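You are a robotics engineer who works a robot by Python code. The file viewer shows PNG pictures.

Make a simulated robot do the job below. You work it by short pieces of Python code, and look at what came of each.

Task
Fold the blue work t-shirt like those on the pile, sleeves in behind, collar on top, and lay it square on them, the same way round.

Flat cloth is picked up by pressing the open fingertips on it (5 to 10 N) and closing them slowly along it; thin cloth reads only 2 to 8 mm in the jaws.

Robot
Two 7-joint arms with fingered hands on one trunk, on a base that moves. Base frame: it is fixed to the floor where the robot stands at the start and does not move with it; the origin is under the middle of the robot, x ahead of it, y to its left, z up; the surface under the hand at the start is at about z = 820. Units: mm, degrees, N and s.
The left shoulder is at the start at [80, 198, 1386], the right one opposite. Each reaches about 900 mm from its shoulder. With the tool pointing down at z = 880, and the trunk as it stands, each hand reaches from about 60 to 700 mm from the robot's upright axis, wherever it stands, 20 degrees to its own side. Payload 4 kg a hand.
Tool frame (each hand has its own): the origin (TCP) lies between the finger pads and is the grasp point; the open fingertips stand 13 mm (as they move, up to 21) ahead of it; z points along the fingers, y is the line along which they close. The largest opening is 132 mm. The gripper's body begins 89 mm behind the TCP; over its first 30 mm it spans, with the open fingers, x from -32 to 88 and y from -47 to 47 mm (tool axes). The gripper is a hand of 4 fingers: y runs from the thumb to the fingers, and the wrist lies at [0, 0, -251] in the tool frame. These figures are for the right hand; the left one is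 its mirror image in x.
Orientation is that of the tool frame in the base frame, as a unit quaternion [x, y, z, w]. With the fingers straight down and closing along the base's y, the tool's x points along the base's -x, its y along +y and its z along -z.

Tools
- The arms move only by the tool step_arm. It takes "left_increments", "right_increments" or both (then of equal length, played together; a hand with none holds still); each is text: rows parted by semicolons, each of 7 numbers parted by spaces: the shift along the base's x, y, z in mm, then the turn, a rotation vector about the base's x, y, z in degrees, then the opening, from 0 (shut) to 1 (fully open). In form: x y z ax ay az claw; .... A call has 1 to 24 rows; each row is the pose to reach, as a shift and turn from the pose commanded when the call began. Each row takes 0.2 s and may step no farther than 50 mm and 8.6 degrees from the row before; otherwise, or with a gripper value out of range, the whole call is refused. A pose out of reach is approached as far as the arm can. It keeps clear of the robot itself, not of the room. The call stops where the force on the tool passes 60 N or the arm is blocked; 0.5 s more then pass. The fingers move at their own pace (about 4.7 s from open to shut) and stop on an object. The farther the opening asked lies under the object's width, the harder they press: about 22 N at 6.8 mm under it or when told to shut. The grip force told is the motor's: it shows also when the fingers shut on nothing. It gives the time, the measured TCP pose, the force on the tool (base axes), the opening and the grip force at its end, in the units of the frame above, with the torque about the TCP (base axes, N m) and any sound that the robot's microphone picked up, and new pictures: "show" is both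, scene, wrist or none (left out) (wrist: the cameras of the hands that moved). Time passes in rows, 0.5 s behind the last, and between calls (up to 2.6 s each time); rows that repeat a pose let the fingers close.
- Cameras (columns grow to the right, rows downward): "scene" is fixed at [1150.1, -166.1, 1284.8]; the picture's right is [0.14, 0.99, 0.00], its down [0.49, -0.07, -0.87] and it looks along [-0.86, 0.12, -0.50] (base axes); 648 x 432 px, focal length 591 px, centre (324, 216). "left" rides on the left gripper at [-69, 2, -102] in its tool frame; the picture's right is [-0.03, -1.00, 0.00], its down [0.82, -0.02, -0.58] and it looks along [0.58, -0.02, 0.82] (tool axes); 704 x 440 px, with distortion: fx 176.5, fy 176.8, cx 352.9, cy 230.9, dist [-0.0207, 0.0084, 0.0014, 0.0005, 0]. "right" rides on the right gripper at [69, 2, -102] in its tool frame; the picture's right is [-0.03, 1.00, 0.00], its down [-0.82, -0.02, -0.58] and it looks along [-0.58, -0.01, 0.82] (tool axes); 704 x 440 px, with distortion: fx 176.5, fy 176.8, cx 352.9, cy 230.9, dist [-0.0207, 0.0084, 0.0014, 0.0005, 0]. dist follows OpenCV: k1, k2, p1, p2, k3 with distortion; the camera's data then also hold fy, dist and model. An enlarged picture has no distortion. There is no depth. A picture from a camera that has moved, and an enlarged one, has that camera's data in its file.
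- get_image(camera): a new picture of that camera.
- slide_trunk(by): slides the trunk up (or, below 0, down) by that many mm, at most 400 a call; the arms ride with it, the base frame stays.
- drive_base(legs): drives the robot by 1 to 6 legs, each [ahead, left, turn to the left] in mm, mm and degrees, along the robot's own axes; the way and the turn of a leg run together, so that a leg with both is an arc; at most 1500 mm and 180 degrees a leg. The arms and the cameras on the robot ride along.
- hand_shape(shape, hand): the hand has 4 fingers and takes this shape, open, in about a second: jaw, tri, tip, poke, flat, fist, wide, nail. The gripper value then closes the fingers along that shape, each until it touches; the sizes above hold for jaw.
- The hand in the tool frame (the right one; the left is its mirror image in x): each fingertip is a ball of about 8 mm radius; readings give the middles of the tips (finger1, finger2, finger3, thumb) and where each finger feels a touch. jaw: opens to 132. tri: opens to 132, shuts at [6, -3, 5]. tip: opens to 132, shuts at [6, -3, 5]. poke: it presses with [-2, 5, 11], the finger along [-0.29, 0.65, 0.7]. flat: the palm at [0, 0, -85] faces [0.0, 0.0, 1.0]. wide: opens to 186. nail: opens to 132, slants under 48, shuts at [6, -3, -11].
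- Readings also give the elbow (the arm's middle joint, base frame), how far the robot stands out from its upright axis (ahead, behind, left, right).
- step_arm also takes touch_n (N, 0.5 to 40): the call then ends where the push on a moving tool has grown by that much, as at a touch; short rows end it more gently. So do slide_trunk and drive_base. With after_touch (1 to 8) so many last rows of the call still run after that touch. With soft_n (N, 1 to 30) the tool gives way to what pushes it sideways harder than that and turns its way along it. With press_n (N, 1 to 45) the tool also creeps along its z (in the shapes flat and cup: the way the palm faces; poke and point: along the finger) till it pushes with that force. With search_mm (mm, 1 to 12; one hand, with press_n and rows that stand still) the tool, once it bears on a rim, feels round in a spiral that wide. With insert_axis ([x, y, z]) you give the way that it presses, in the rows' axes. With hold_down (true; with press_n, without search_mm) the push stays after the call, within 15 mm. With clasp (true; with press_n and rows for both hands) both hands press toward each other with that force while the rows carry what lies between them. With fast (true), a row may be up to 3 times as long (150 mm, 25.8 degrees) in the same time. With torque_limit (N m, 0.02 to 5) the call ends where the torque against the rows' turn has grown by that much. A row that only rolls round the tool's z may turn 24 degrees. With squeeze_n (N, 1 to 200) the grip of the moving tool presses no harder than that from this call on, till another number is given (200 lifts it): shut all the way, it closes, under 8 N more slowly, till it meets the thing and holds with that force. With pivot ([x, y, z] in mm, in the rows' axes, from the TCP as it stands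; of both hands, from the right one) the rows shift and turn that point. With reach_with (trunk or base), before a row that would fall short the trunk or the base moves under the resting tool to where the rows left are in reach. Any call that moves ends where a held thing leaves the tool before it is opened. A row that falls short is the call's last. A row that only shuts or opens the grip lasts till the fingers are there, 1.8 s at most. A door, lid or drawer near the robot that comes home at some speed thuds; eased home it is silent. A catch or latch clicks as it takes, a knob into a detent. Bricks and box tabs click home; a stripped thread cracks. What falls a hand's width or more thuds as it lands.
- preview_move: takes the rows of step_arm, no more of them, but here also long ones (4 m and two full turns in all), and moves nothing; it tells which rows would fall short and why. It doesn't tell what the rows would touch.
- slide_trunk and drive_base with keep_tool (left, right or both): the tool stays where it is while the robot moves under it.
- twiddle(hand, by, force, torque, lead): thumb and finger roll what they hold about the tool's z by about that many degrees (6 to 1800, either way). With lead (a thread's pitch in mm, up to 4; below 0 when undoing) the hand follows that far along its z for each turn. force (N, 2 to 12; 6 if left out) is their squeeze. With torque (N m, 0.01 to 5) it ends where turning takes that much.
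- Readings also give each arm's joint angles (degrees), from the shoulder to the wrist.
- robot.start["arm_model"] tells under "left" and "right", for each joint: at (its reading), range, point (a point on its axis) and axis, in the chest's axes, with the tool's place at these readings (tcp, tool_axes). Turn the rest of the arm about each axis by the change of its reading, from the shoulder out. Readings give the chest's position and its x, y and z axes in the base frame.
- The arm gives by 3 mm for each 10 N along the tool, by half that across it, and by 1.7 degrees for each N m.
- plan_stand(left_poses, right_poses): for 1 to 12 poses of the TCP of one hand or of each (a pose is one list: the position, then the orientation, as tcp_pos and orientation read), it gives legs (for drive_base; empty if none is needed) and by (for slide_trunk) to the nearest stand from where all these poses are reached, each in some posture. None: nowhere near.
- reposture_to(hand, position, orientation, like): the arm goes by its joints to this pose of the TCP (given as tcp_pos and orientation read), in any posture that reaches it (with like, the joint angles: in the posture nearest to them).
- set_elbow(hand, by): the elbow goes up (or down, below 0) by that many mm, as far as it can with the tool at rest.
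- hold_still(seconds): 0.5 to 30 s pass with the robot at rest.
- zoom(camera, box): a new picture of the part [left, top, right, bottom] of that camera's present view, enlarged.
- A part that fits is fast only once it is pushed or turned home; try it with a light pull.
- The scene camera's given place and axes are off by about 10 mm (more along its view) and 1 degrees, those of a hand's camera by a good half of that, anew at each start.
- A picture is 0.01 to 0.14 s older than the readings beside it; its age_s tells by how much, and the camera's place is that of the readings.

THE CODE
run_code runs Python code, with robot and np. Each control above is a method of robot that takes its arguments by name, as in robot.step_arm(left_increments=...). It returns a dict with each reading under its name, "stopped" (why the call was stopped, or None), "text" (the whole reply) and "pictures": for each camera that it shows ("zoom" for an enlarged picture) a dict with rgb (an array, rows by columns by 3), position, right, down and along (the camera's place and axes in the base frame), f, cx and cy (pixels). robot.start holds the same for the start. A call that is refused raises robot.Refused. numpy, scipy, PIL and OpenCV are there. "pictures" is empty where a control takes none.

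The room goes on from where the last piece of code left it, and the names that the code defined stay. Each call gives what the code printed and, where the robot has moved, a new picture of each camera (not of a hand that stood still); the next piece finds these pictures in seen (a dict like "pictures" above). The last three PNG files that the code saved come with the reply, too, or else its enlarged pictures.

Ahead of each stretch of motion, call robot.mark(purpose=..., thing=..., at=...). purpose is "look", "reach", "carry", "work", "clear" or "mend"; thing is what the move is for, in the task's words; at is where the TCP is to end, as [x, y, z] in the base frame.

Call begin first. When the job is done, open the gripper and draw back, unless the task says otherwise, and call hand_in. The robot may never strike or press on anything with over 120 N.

Request:
begin()

```text
The code runs in /workdir/runs/start0.
time_s: 0.0
left_tcp_pos: [305.1, 88.7, 1047.3]
left_orientation: [0.0, 1.0, 0.0, 0.0]
left_contact_force: [0.0, 0.0, 0.0]
left_ft_torque: [0.0, 0.0, 0.0]
left_width: 131.8
left_grasp_force: 0.1
left_shape: jaw
left_fingertips: [[-18.2, 74.4, 5.5], [17.9, 73.7, 5.3], [17.8, -74.3, 5.1], [-17.2, -73.6, 4.7]]
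left_joint angles: [-25.8, -65.2, 95.1, 87.9, 106.8, 162.9, -137.4]
left_elbow: [46.0, 214.0, 1188.0]
right_tcp_pos: [341.2, -184.4, 1019.2]
right_orientation: [0.002, 1.0, 0.001, -0.001]
right_contact_force: [0.0, 0.0, 0.0]
right_ft_torque: [0.0, 0.0, 0.0]
right_width: 131.8
right_grasp_force: 0.0
right_shape: jaw
right_fingertips: [[17.0, 73.8, 4.8], [-17.7, 73.6, 5.6], [-18.5, -74.3, 5.7], [18.2, -73.9, 5.3]]
right_joint angles: [-2.8, -60.0, 89.8, 85.2, 115.1, 153.8, 28.0]
right_elbow: [49.0, -199.0, 1175.0]
trunk travel left (down, up): [-796.0, 44.0]
robot x, y, heading: [0.5, 1.0, -0.1]
stands out: [400.0, 280.0, 340.0, 280.0]
chest position: [0.8, -0.1, 1386.3]
chest axes: [[1.0, 0.0, -0.0006], [0.0, 1.0, 0.0001], [0.0006, -0.0001, 1.0]]
at 0 s; pictures: scene, right, left
```

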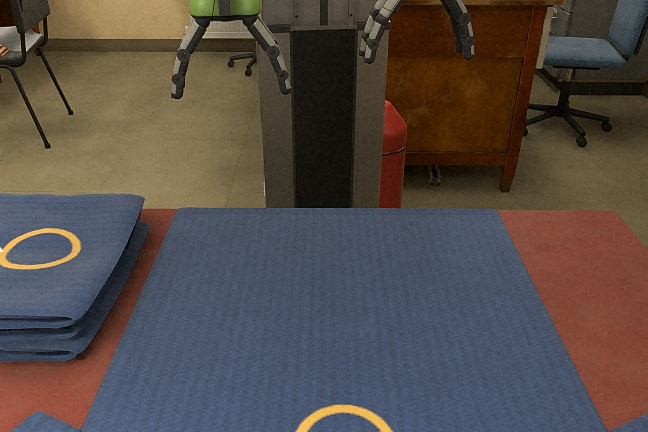

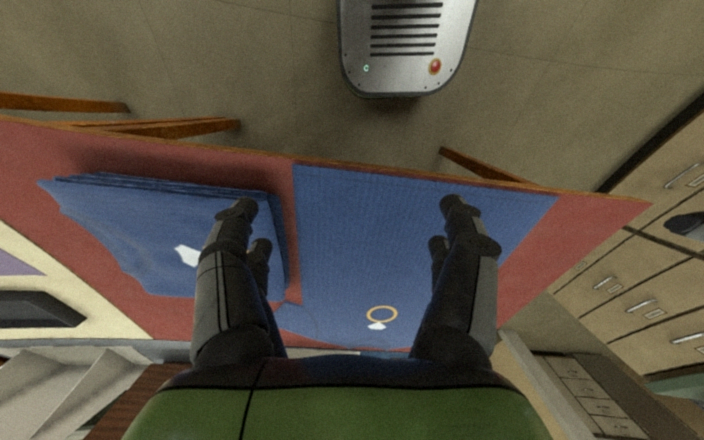

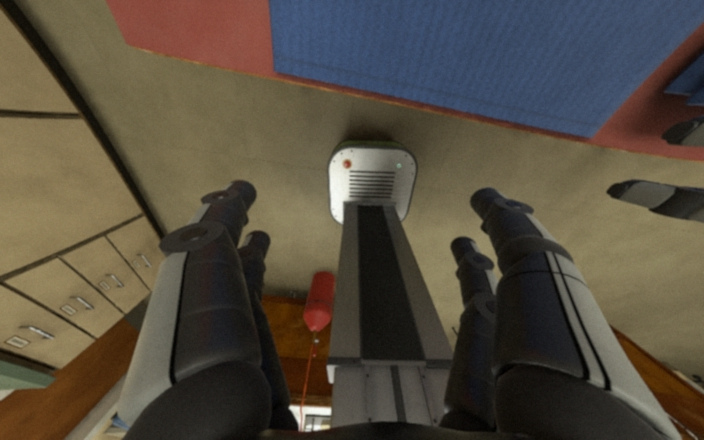

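```python
import numpy as np, cv2, os
from PIL import Image
print(robot.start.keys())
for k,v in robot.start['pictures'].items():
    print(k,{a:(b if a!='rgb' else b.shape) for a,b in v.items()})
print(robot.start['arm_model'])
print(os.getcwd(), os.listdir('.'))
S0=robot.start['pictures']
for k in S0:
    im=Image.fromarray(S0[k]['rgb']); im=im.resize((im.width*2,im.height*2),Image.LANCZOS); im.save(f'{k}0.png')
```

```text
dict_keys(['stopped', 'text', 'time_s', 'left_tcp_pos', 'left_orientation', 'left_contact_force', 'left_ft_torque', 'left_width', 'left_grasp_force', 'left_shape', 'left_fingertips', 'left_joint angles', 'left_elbow', 'right_tcp_pos', 'right_orientation', 'right_contact_force', 'right_ft_torque', 'right_width', 'right_grasp_force', 'right_shape', 'right_fingertips', 'right_joint angles', 'right_elbow', 'trunk travel left (down, up)', 'robot x, y, heading', 'stands out', 'chest position', 'chest axes', 'pictures', 'arm_model'])
scene {'position': array([1150.1, -166.1, 1284.8]), 'right': array([0.1368, 0.9906, 0.    ]), 'down': array([ 0.4948, -0.0684, -0.8663]), 'along': array([-0.8582,  0.1185, -0.4995]), 'f': 590.8, 'cx': 324.0, 'cy': 216.0, 'age_s': 0.028, 'rgb': (432, 648, 3)}
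right {'position': array([ 271.3, -183.3, 1121.8]), 'right': array([0.0289, 0.9996, 0.002 ]), 'down': array([ 0.8172, -0.0248,  0.5759]), 'along': array([ 0.5757, -0.0151, -0.8176]), 'f': 176.5, 'cx': 352.9, 'cy': 230.9, 'fy': 176.8, 'dist': array([-0.0207,  0.0084,  0.0014,  0.0005,  0.    ]), 'model': 'radial', 'age_s': 0.032, 'rgb': (440, 704, 3)}
left {'position': array([ 374. ,   90.7, 1149.7]), 'right': array([ 2.570e-02, -9.997e-01,  4.000e-04]), 'down': array([-0.8153, -0.0207,  0.5787]), 'along': array([-0.5785, -0.0152, -0.8155]), 'f': 176.5, 'cx': 352.9, 'cy': 230.9, 'fy': 176.8, 'dist': array([-0.0207,  0.0084,  0.0014,  0.0005,  0.    ]), 'model': 'radial', 'age_s': 0.051, 'rgb': (440, 704, 3)}
{'left': {'at': [-25.81, -65.17, 95.1, 87.89, 106.8, 162.86, -137.38], 'range': [[-107.0, 107.0], [-66.0, 124.0], [-26.0, 95.0], [2.0, 147.0], [-164.0, 164.0], [-164.0, 164.0], [-172.0, 172.0]], 'point': [[79.2, 197.7, 100.2], [79.2, 197.7, 0.2], [-57.9, 264.0, -70.4], [45.7, 213.9, -197.9], [138.5, 169.0, -184.2], [303.7, 89.1, -87.2], [303.7, 89.1, -157.2]], 'axis': [[-0.0006, 0.0001, 1.0], [-0.4354, -0.9002, -0.0002], [-0.4354, -0.9002, -0.0002], [-0.4354, -0.9002, -0.0002], [-0.7959, 0.385, -0.4673], [-0.6378, 0.5865, 0.4992], [-0.0008, 0.0008, 1.0]], 'slides': [False, False, False, False, False, False, False], 'tcp': [303.9, 88.9, -338.6], 'tool_axes': [[-1.0, -0.0003, -0.0008], [-0.0003, 1.0, -0.0008], [0.0008, -0.0008, -1.0]]}, 'right': {'at': [-2.79, -60.04, 89.82, 85.18, 115.11, 153.76, 28.03], 'range': [[-107.0, 107.0], [-66.0, 124.0], [-26.0, 95.0], [2.0, 147.0], [-164.0, 164.0], [-164.0, 164.0], [-172.0, 172.0]], 'point': [[79.2, -197.4, 100.2], [79.2, -197.4, 0.2], [-66.0, -204.5, -83.8], [48.6, -198.9, -211.5], [152.2, -193.9, -202.9], [340.0, -184.7, -115.2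], [340.0, -184.6, -185.2]], 'axis': [[0.0006, -0.0001, -1.0], [0.0487, -0.9988, 0.0001], [0.0487, -0.9988, 0.0001], [0.0487, -0.9988, 0.0001], [0.9052, 0.0442, 0.4227], [0.7659, 0.4051, -0.4993], [0.0002, 0.0018, -1.0]], 'slides': [False, False, False, False, False, False, False], 'tcp': [340.0, -184.2, -366.6], 'tool_axes': [[-1.0, 0.0036, -0.0002], [0.0036, 1.0, 0.0018], [0.0002, 0.0018, -1.0]]}}
/workdir/runs/start0 ['now.json', '.link', '.new', '.mark', '.shown', 'printed.txt', 'pics']
at 0 s; pictures: scene0.png, right0.png, left0.png
```

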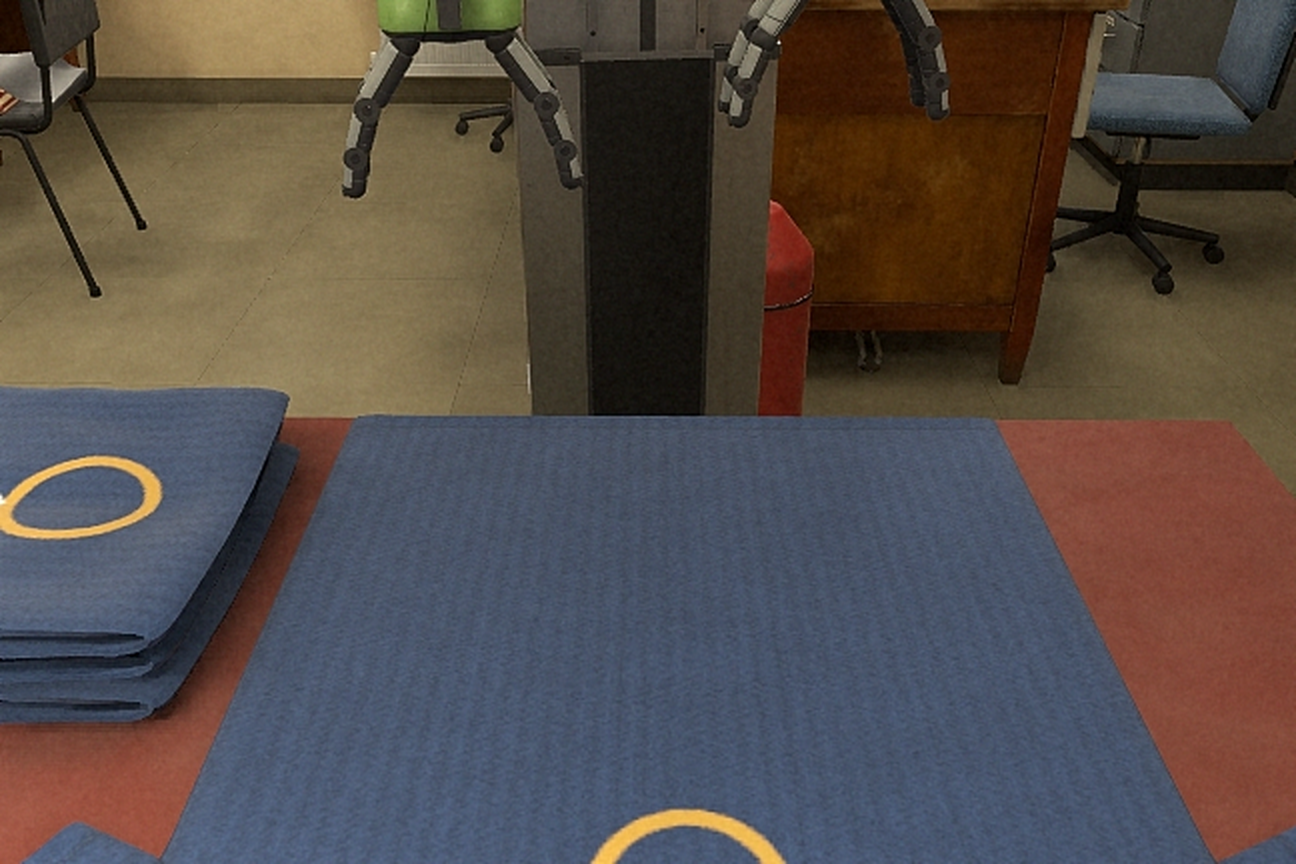

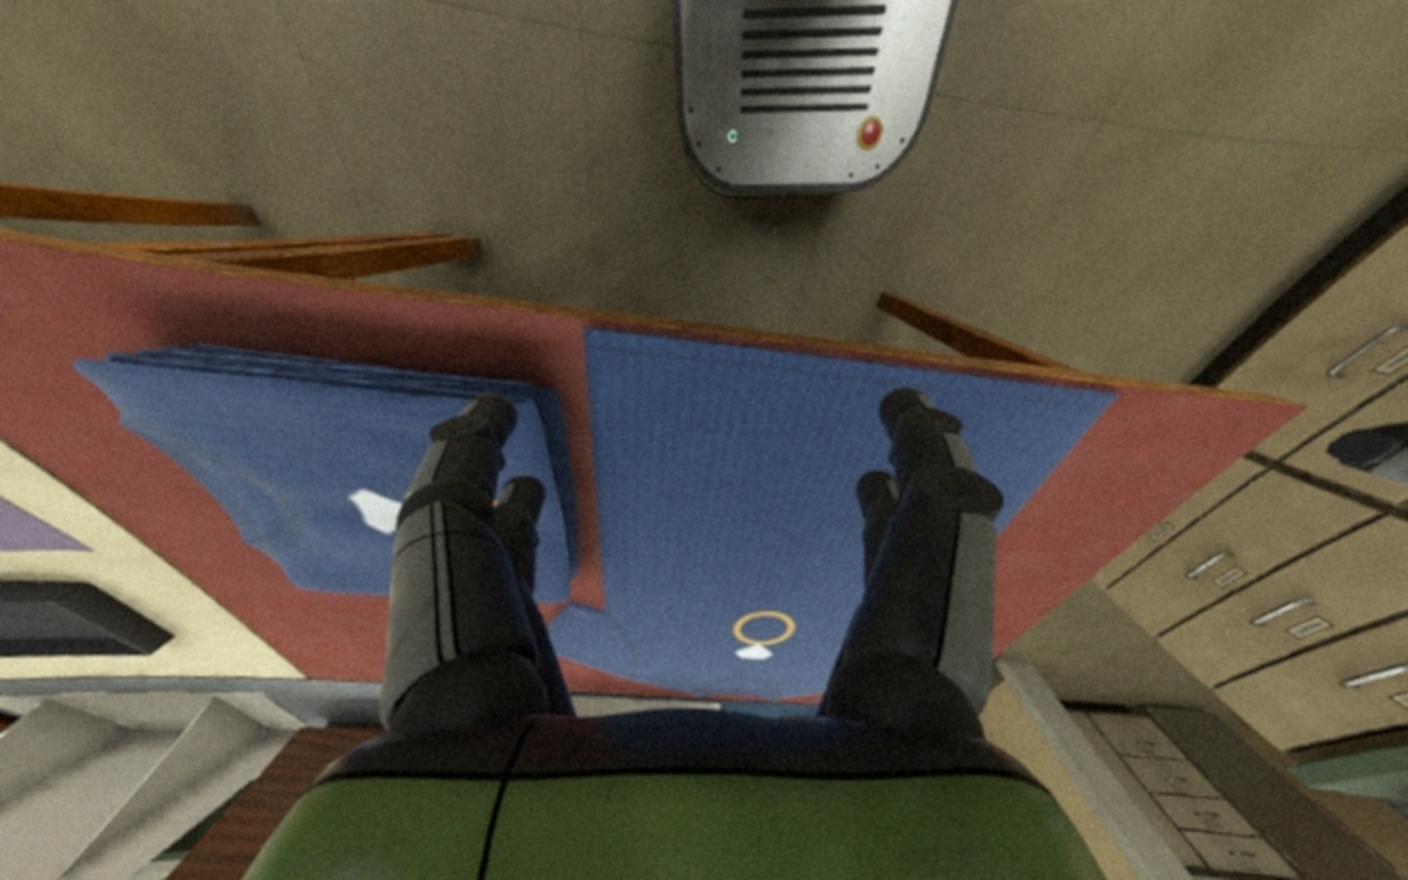

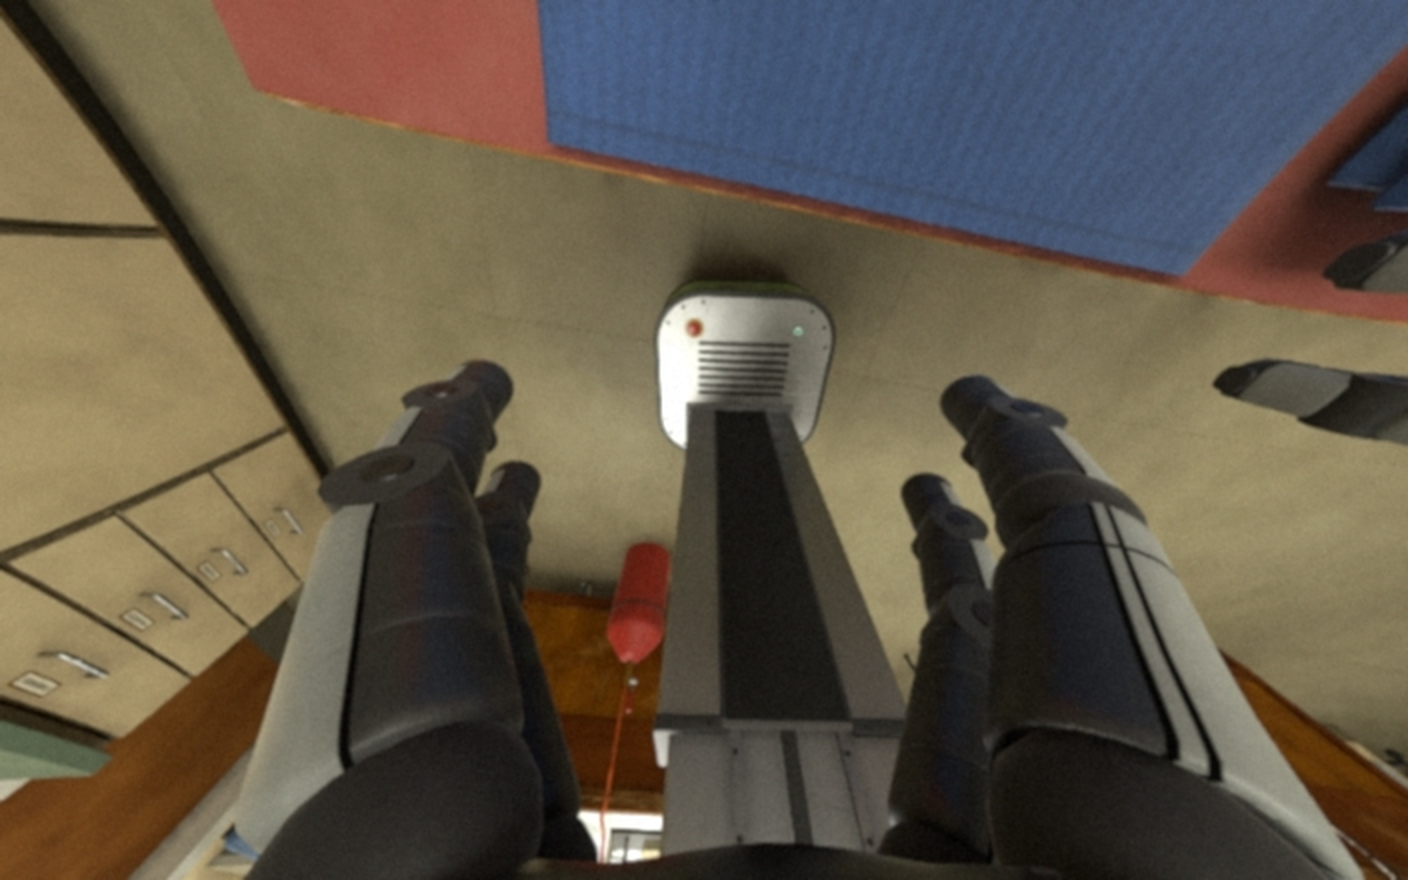

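```python
def proj(c,P):
    P=np.asarray(P,float); d=P-np.array(c['position'])
    x=d@np.array(c['right']); y=d@np.array(c['down']); z=d@np.array(c['along'])
    xn=x/z; yn=y/z
    if c.get('dist') is not None and 'model' in c:
        k1,k2,p1,p2,k3=c['dist']; r2=xn*xn+yn*yn
        rad=1+k1*r2+k2*r2*r2+k3*r2**3
        xd=xn*rad+2*p1*xn*yn+p2*(r2+2*xn*xn); yd=yn*rad+p1*(r2+2*yn*yn)+2*p2*xn*yn
        xn,yn=xd,yd
    u=c['f']*xn+c['cx']; v=c.get('fy',c['f'])*yn+c['cy']
    return np.stack([u,v,z],-1)
def ray(c,u,v):
    if c.get('dist') is not None and 'model' in c:
        K=np.array([[c['f'],0,c['cx']],[0,c.get('fy',c['f']),c['cy']],[0,0,1]])
        p=cv2.undistortPointsIter(np.array([[[u,v]]],float),K,np.array(c['dist'],float),None,None,(3,100,1e-9))[0,0]
    else: p=np.array([(u-c['cx'])/c['f'],(v-c['cy'])/c.get('fy',c['f'])])
    d=p[0]*np.array(c['right'])+p[1]*np.array(c['down'])+np.array(c['along'])
    return d/np.linalg.norm(d)
def back(c,u,v,z=820):
    d=ray(c,u,v); o=np.array(c['position']); return o+d*(z-o[2])/d[2]
def tri(obs):
    A=np.zeros((3,3));b=np.zeros(3)
    for c,u,v in obs:
        d=ray(c,u,v); M=np.eye(3)-np.outer(d,d); A+=M; b+=M@np.array(c['position'])
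    P=np.linalg.solve(A,b)
    return P,[np.round(proj(c,P)[:2]-[u,v],1) for c,u,v in obs]
def plan(c,z=820,xr=(200,1200),yr=(-900,600),s=1.0,grid=True):
    # image: up = +x, left = +y
    xs=np.arange(xr[1],xr[0],-1/s); ys=np.arange(yr[1],yr[0],-1/s)
    X,Y=np.meshgrid(xs,ys,indexing='ij'); P=np.stack([X,Y,np.full_like(X,z)],-1)
    q=proj(c,P); u=q[...,0].astype(np.float32); v=q[...,1].astype(np.float32)
    bad=q[...,2]<=1; u[bad]=-10
    im=cv2.remap(c['rgb'],u,v,cv2.INTER_CUBIC)
    im=np.ascontiguousarray(im)
    if grid:
        for x in range(int(np.ceil(xr[0]/100))*100,xr[1]+1,100):
            r=int((xr[1]-x)*s); ov=im.copy(); cv2.line(ov,(0,r),(im.shape[1],r),(255,255,255),1); im=cv2.addWeighted(ov,.3,im,.7,0); cv2.putText(im,str(x),(2,r-2),0,.45,(255,255,0),1)
        for y in range(int(np.ceil(yr[0]/100))*100,yr[1]+1,100):
            cc=int((yr[1]-y)*s); ov=im.copy(); cv2.line(ov,(cc,0),(cc,im.shape[0]),(255,255,255),1); im=cv2.addWeighted(ov,.3,im,.7,0); cv2.putText(im,str(y),(cc+2,12),0,.45,(255,255,0),1)
    return im
for k in S0:
    Image.fromarray(plan(S0[k],s=0.9)).save(f'plan_{k}.png')
```

```text
at 0 s; pictures: plan_scene.png, plan_right.png, plan_left.png
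```

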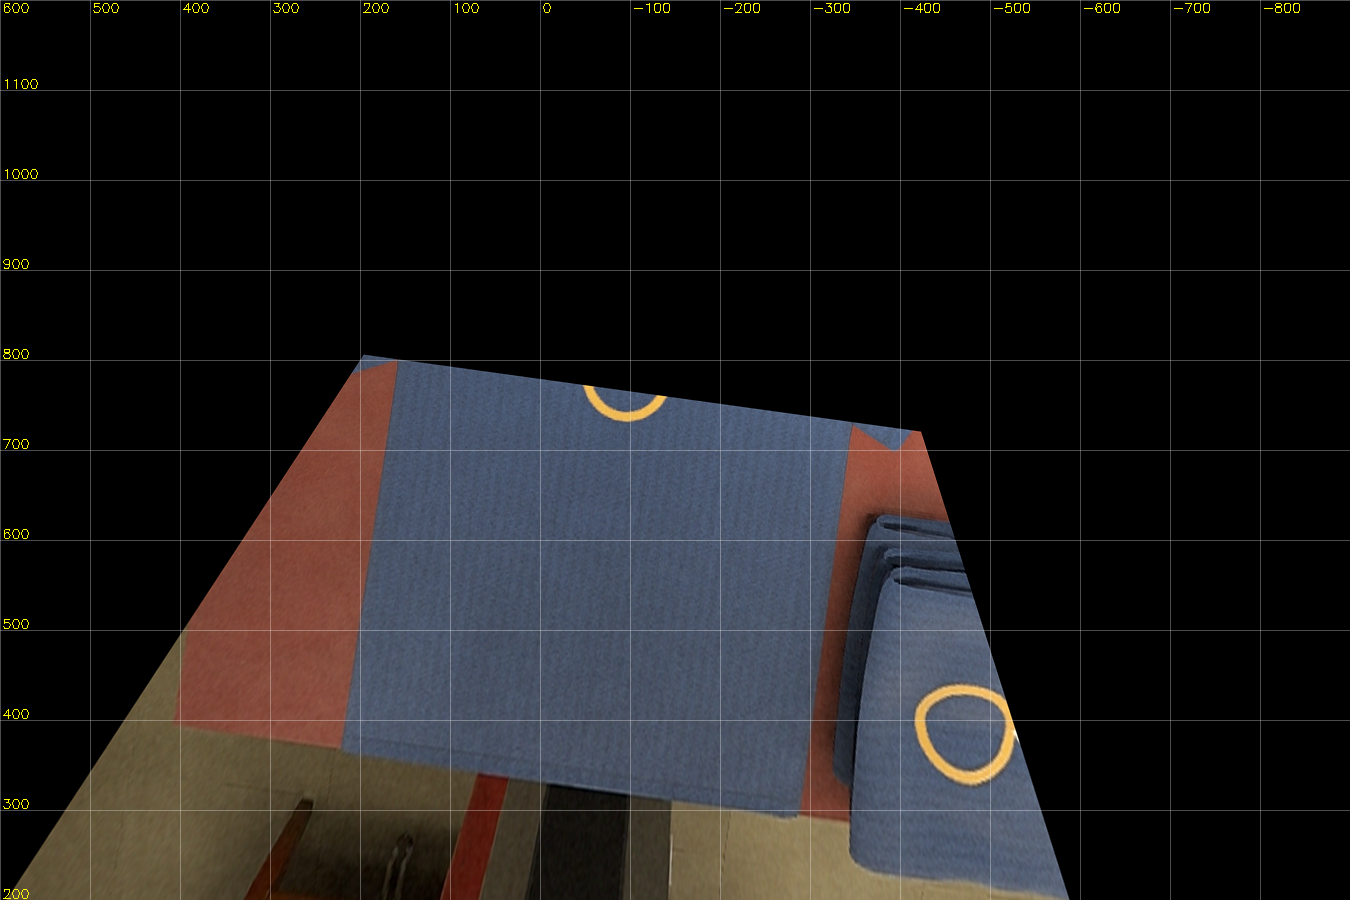

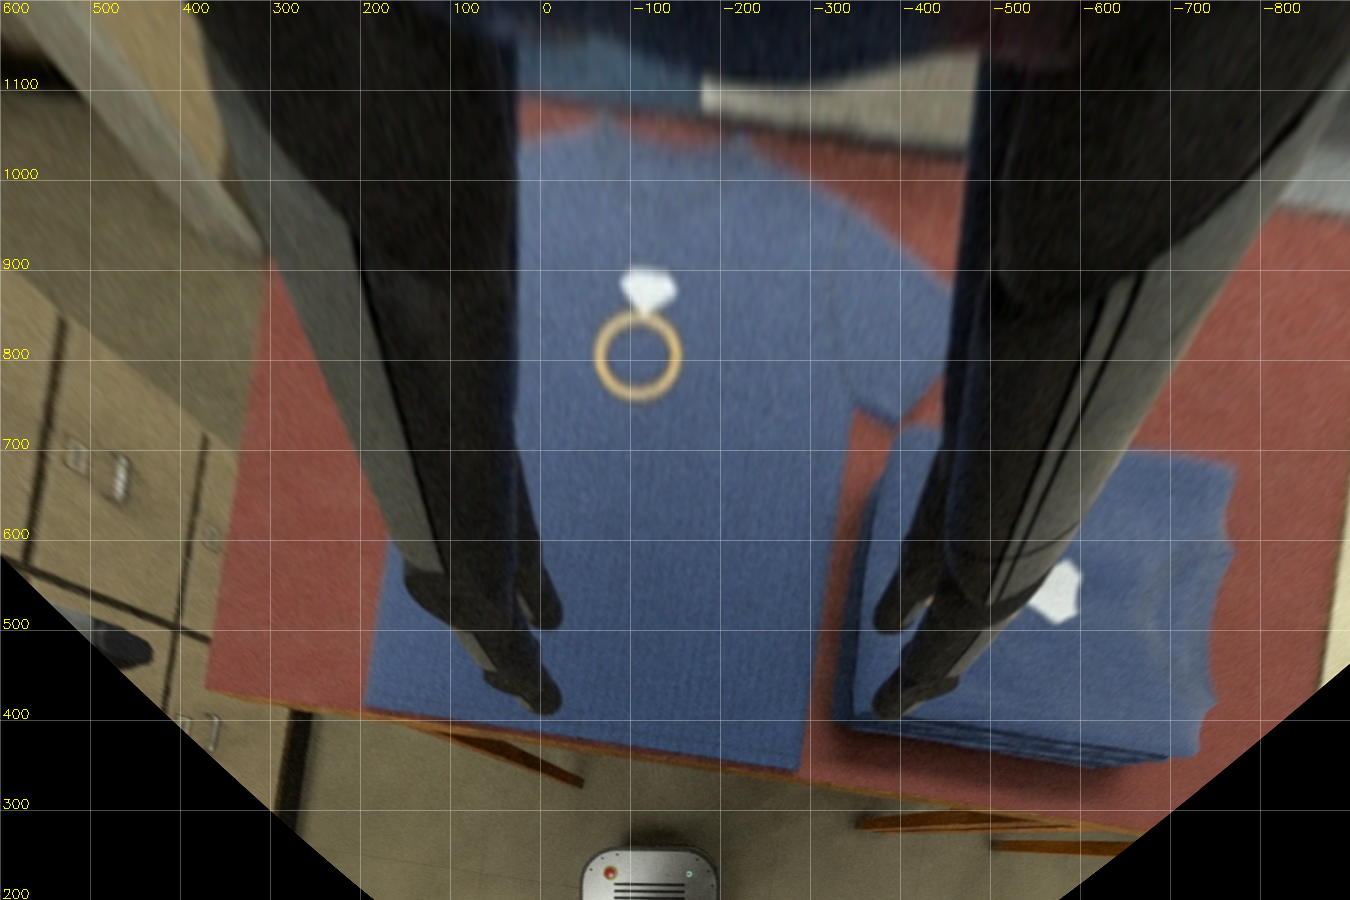

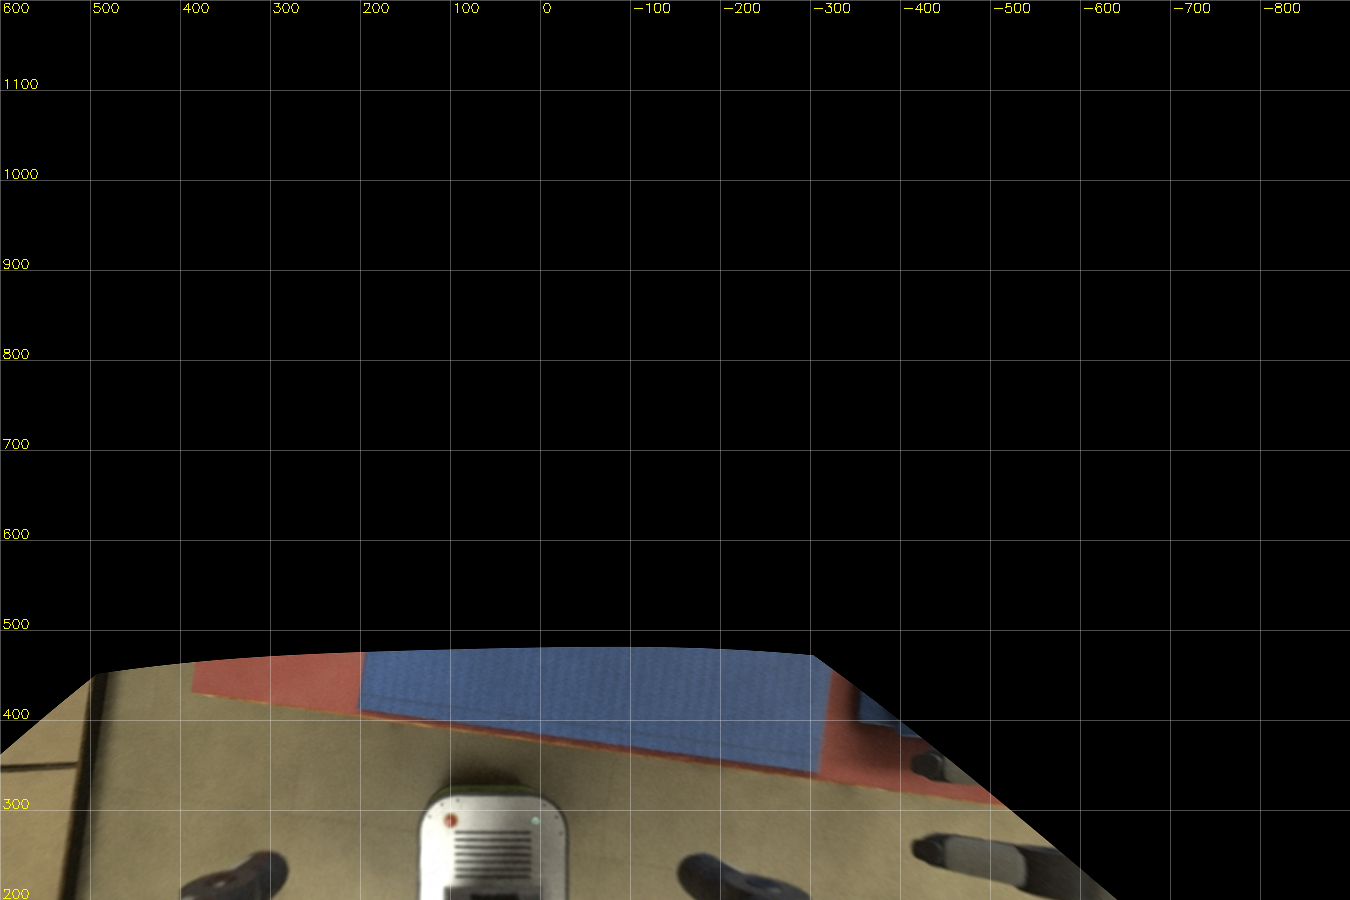

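```python
z1=robot.zoom(camera='right',box=[290,290,440,370]); Image.fromarray(z1['pictures']['zoom']['rgb']).save('z1.png')
z2=robot.zoom(camera='right',box=[20,150,300,320]); Image.fromarray(z2['pictures']['zoom']['rgb']).save('z2.png')
z3=robot.zoom(camera='scene',box=[0,180,180,380]); Image.fromarray(z3['pictures']['zoom']['rgb']).save('z3.png')
print(z1['text']); print({a:(b if a!='rgb' else b.shape) for a,b in z1['pictures']['zoom'].items()})
```

```text
4.65 times; it has an f, cx and cy of its own
{'position': array([ 271.3, -183.3, 1121.8]), 'right': array([0.0289, 0.9996, 0.002 ]), 'down': array([ 0.8172, -0.0248,  0.5759]), 'along': array([ 0.5757, -0.0151, -0.8176]), 'f': 821.0, 'cx': 295.5, 'cy': -242.1, 'age_s': 0.032, 'rgb': (442, 704, 3)}
at 0 s; pictures: z1.png, z2.png, z3.png
```

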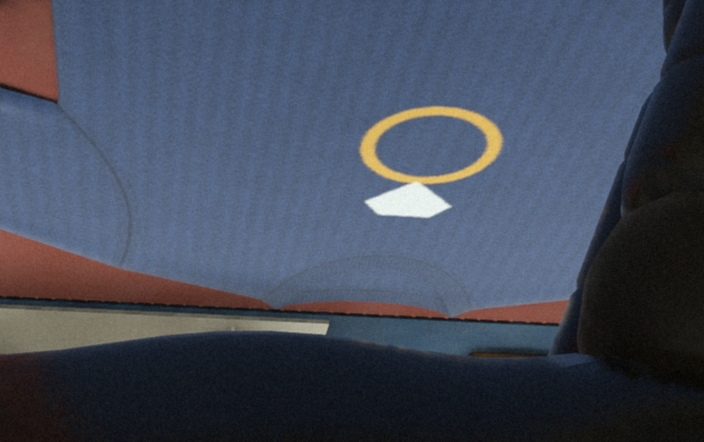

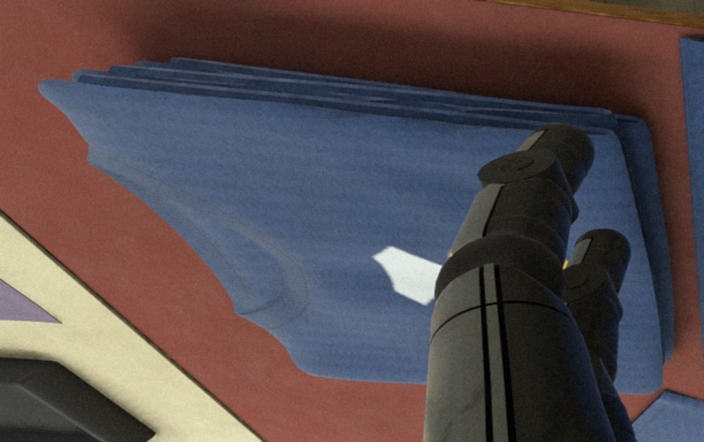

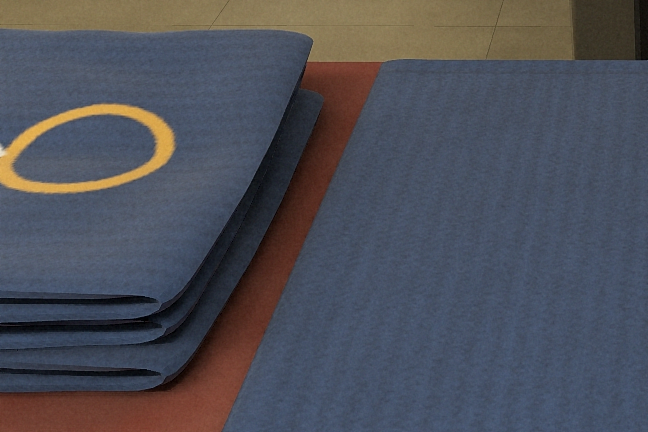

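```python
def Z(cam,box): return robot.zoom(camera=cam,box=[int(b) for b in box])['pictures']['zoom']
def tiles(cam,nx=3,ny=3,box=None):
    W,H=(648,432) if cam=='scene' else (704,440)
    if box is None: box=[0,0,W,H]
    out=[]
    w=(box[2]-box[0])/nx; h=(box[3]-box[1])/ny
    for i in range(nx):
        for j in range(ny):
            b=[max(0,box[0]+i*w-6),max(0,box[1]+j*h-6),min(W,box[0]+(i+1)*w+6),min(H,box[1]+(j+1)*h+6)]
            out.append(Z(cam,b))
    return out
def addgrid(im,xr,yr,s,step=100):
    im=np.ascontiguousarray(im); ov=im.copy()
    for x in range(int(np.ceil(xr[0]/step))*step,int(xr[1])+1,step):
        r=int(round((xr[1]-x)*s)); cv2.line(ov,(0,r),(im.shape[1],r),(255,255,255),1)
    for y in range(int(np.ceil(yr[0]/step))*step,int(yr[1])+1,step):
        cc=int(round((yr[1]-y)*s)); cv2.line(ov,(cc,0),(cc,im.shape[0]),(255,255,255),1)
    im=cv2.addWeighted(ov,.25,im,.75,0)
    for x in range(int(np.ceil(xr[0]/step))*step,int(xr[1])+1,step):
        cv2.putText(im,str(x),(2,int((xr[1]-x)*s)-2),0,.45,(255,255,0),1)
    for y in range(int(np.ceil(yr[0]/step))*step,int(yr[1])+1,step):
        cv2.putText(im,str(y),(int((yr[1]-y)*s)+2,12),0,.45,(255,255,0),1)
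    return im
def planm(cs,z=820,xr=(200,1200),yr=(-900,600),s=1.0,grid=True,T=None,step=100):
    xs=np.arange(xr[1],xr[0],-1/s); ys=np.arange(yr[1],yr[0],-1/s)
    X,Y=np.meshgrid(xs,ys,indexing='ij'); P=np.stack([X,Y,np.full_like(X,z)],-1)
    if T is not None: P=T(P)
    out=np.zeros(P.shape,np.uint8)
    for c in cs:
        q=proj(c,P); u=q[...,0].astype(np.float32); v=q[...,1].astype(np.float32)
        H,W=c['rgb'].shape[:2]
        ok=(q[...,2]>1)&(u>=1)&(u<W-2)&(v>=1)&(v<H-2)
        u[~ok]=0; v[~ok]=0
        im=cv2.remap(c['rgb'],u,v,cv2.INTER_LINEAR)
        ok&=im.sum(-1)>0
        out[ok]=im[ok]
    return addgrid(out,xr,yr,s,step) if grid else out
TR0=tiles('right',4,4,[0,80,704,380]); TL0=tiles('left',4,2,[0,0,704,200]); TS0=tiles('scene',3,2,[0,170,648,432])
Image.fromarray(planm([S0['right']]+TR0,s=1.0,xr=(250,1150),yr=(-950,450))).save('p1.png')
Image.fromarray(planm([S0['right']],z=0,s=0.3,xr=(-1500,2000),yr=(-2200,2200),step=500)).save('p2.png')
Image.fromarray(planm([S0['left']],z=0,s=0.3,xr=(-1500,2000),yr=(-2200,2200),step=500)).save('p3.png')
```

```text
at 0 s; pictures: p1.png, p2.png, p3.png
```

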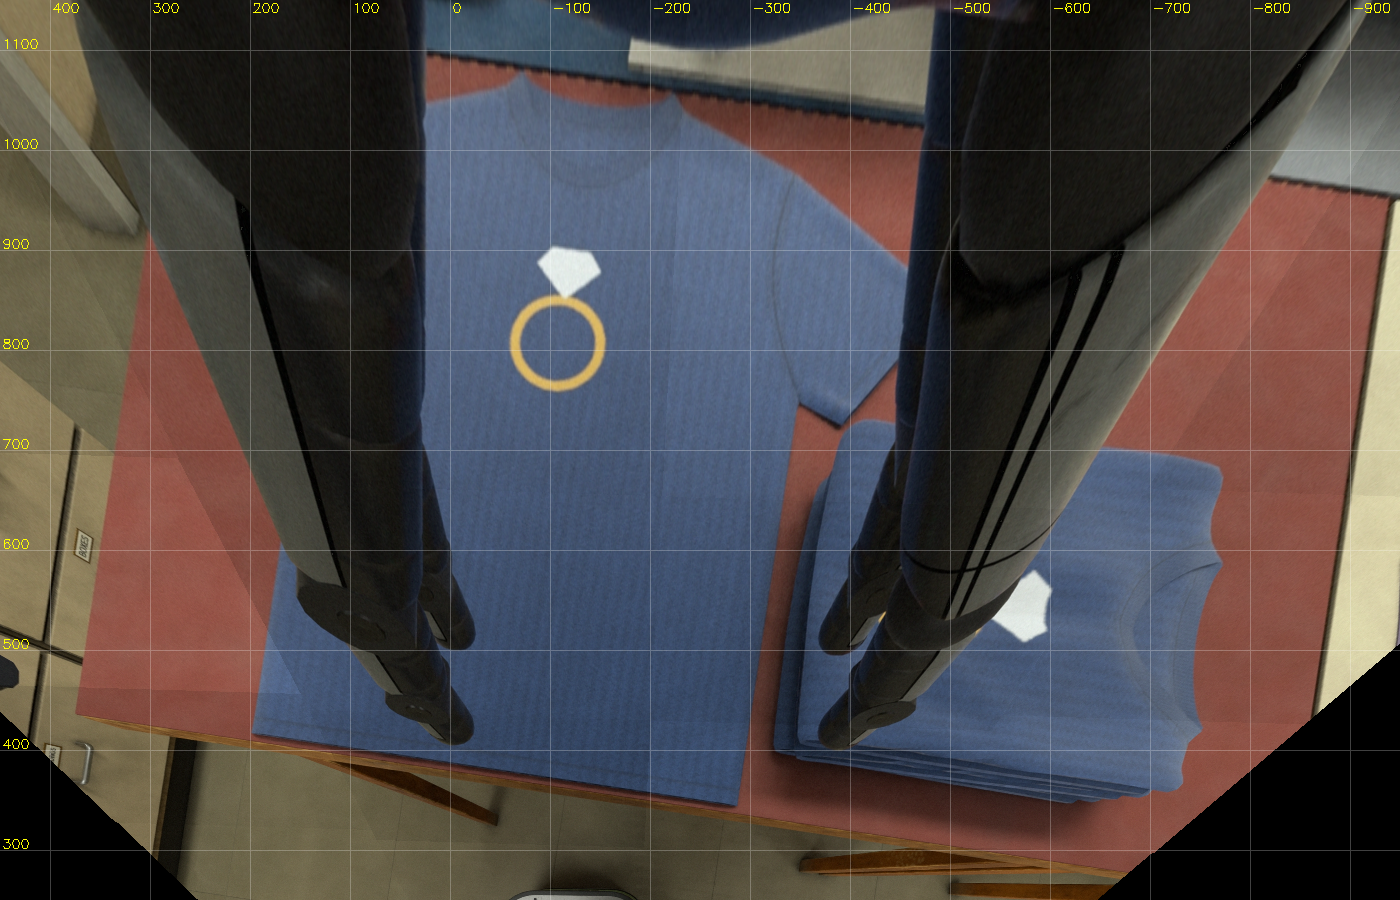

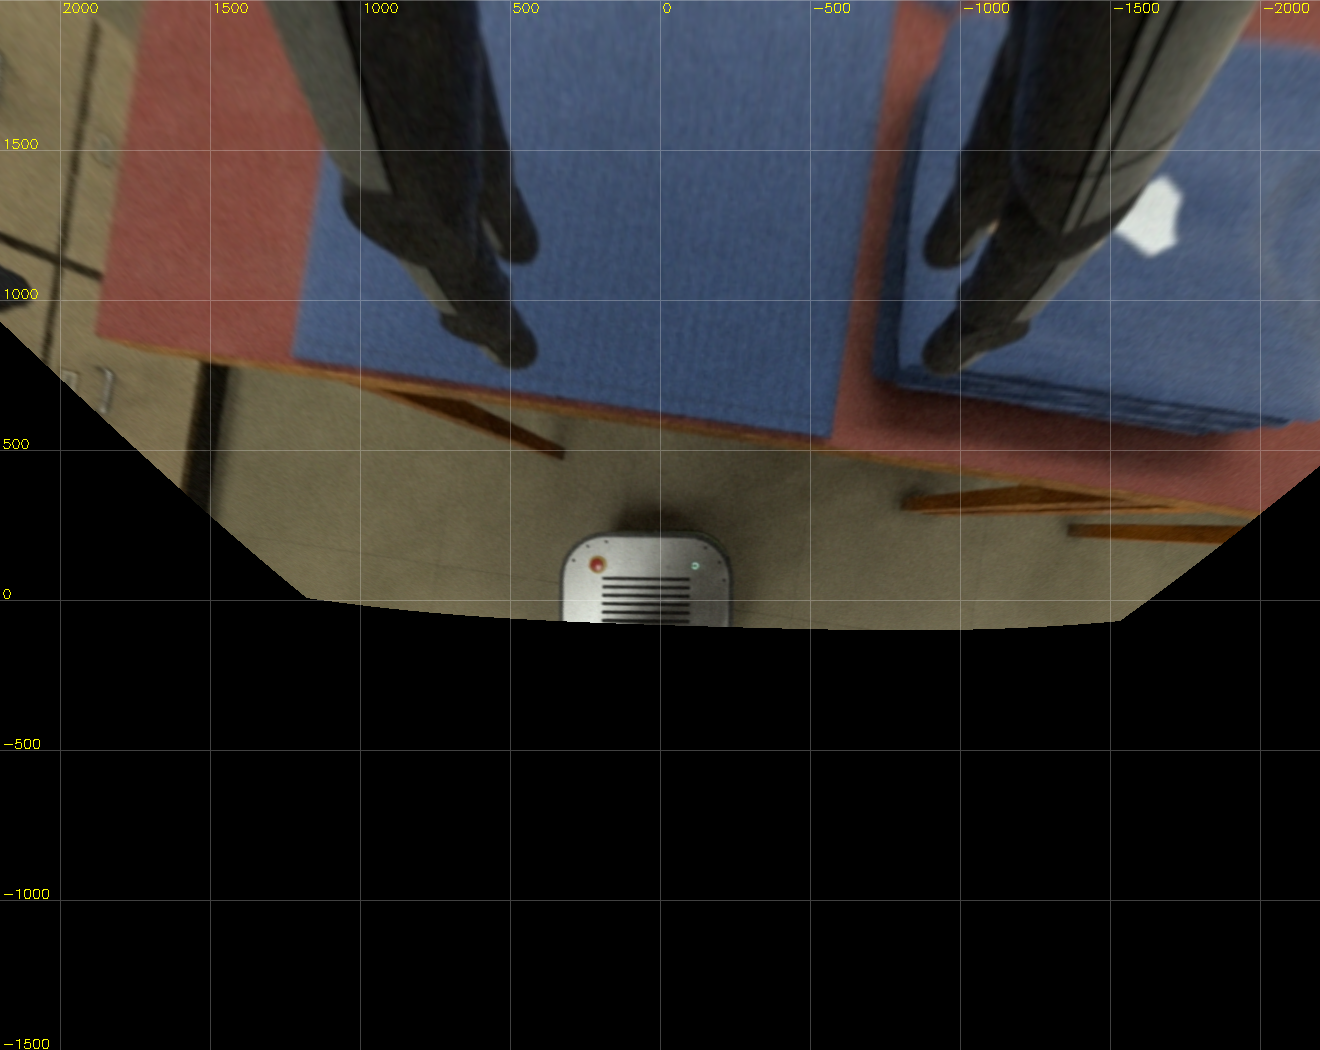

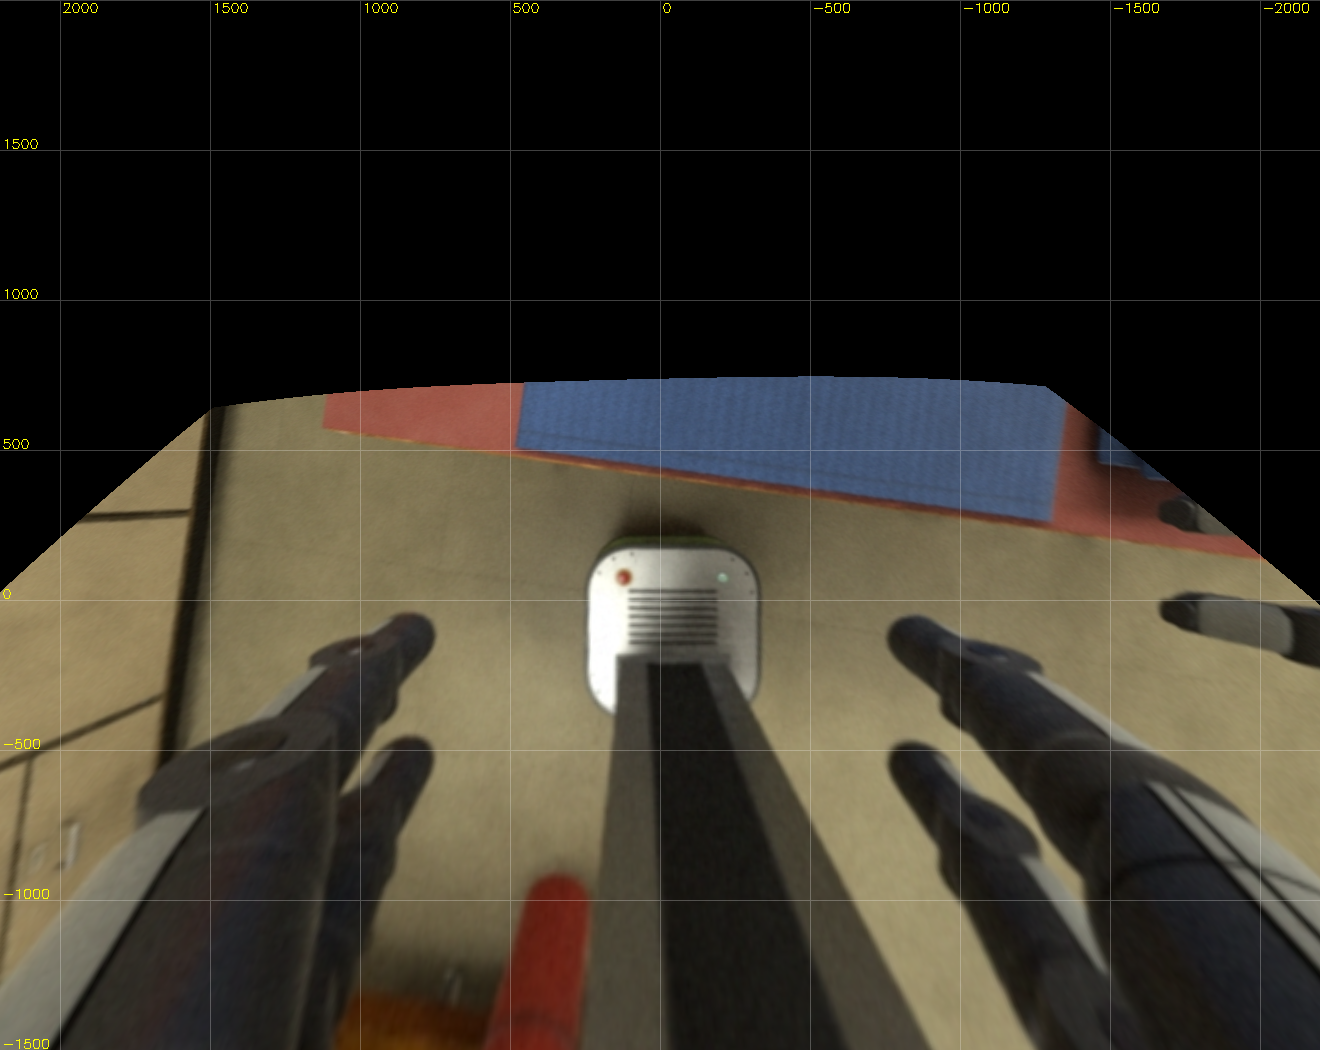

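```python
a=Z('right',[480,190,704,440]); Image.fromarray(a['rgb']).resize((a['rgb'].shape[1]*2,a['rgb'].shape[0]*2),Image.LANCZOS).save('z1.png'); ZA=a
b=Z('right',[400,120,660,260]); Image.fromarray(b['rgb']).resize((b['rgb'].shape[1]*2,b['rgb'].shape[0]*2),Image.LANCZOS).save('z2.png'); ZB=b
c=Z('left',[0,0,260,200]); Image.fromarray(c['rgb']).resize((c['rgb'].shape[1]*2,c['rgb'].shape[0]*2),Image.LANCZOS).save('z3.png'); ZC=c
print(a['rgb'].shape,b['rgb'].shape,c['rgb'].shape)
```

```text
(442, 704, 3) (442, 704, 3) (442, 704, 3)
at 0 s; pictures: z1.png, z2.png, z3.png
```

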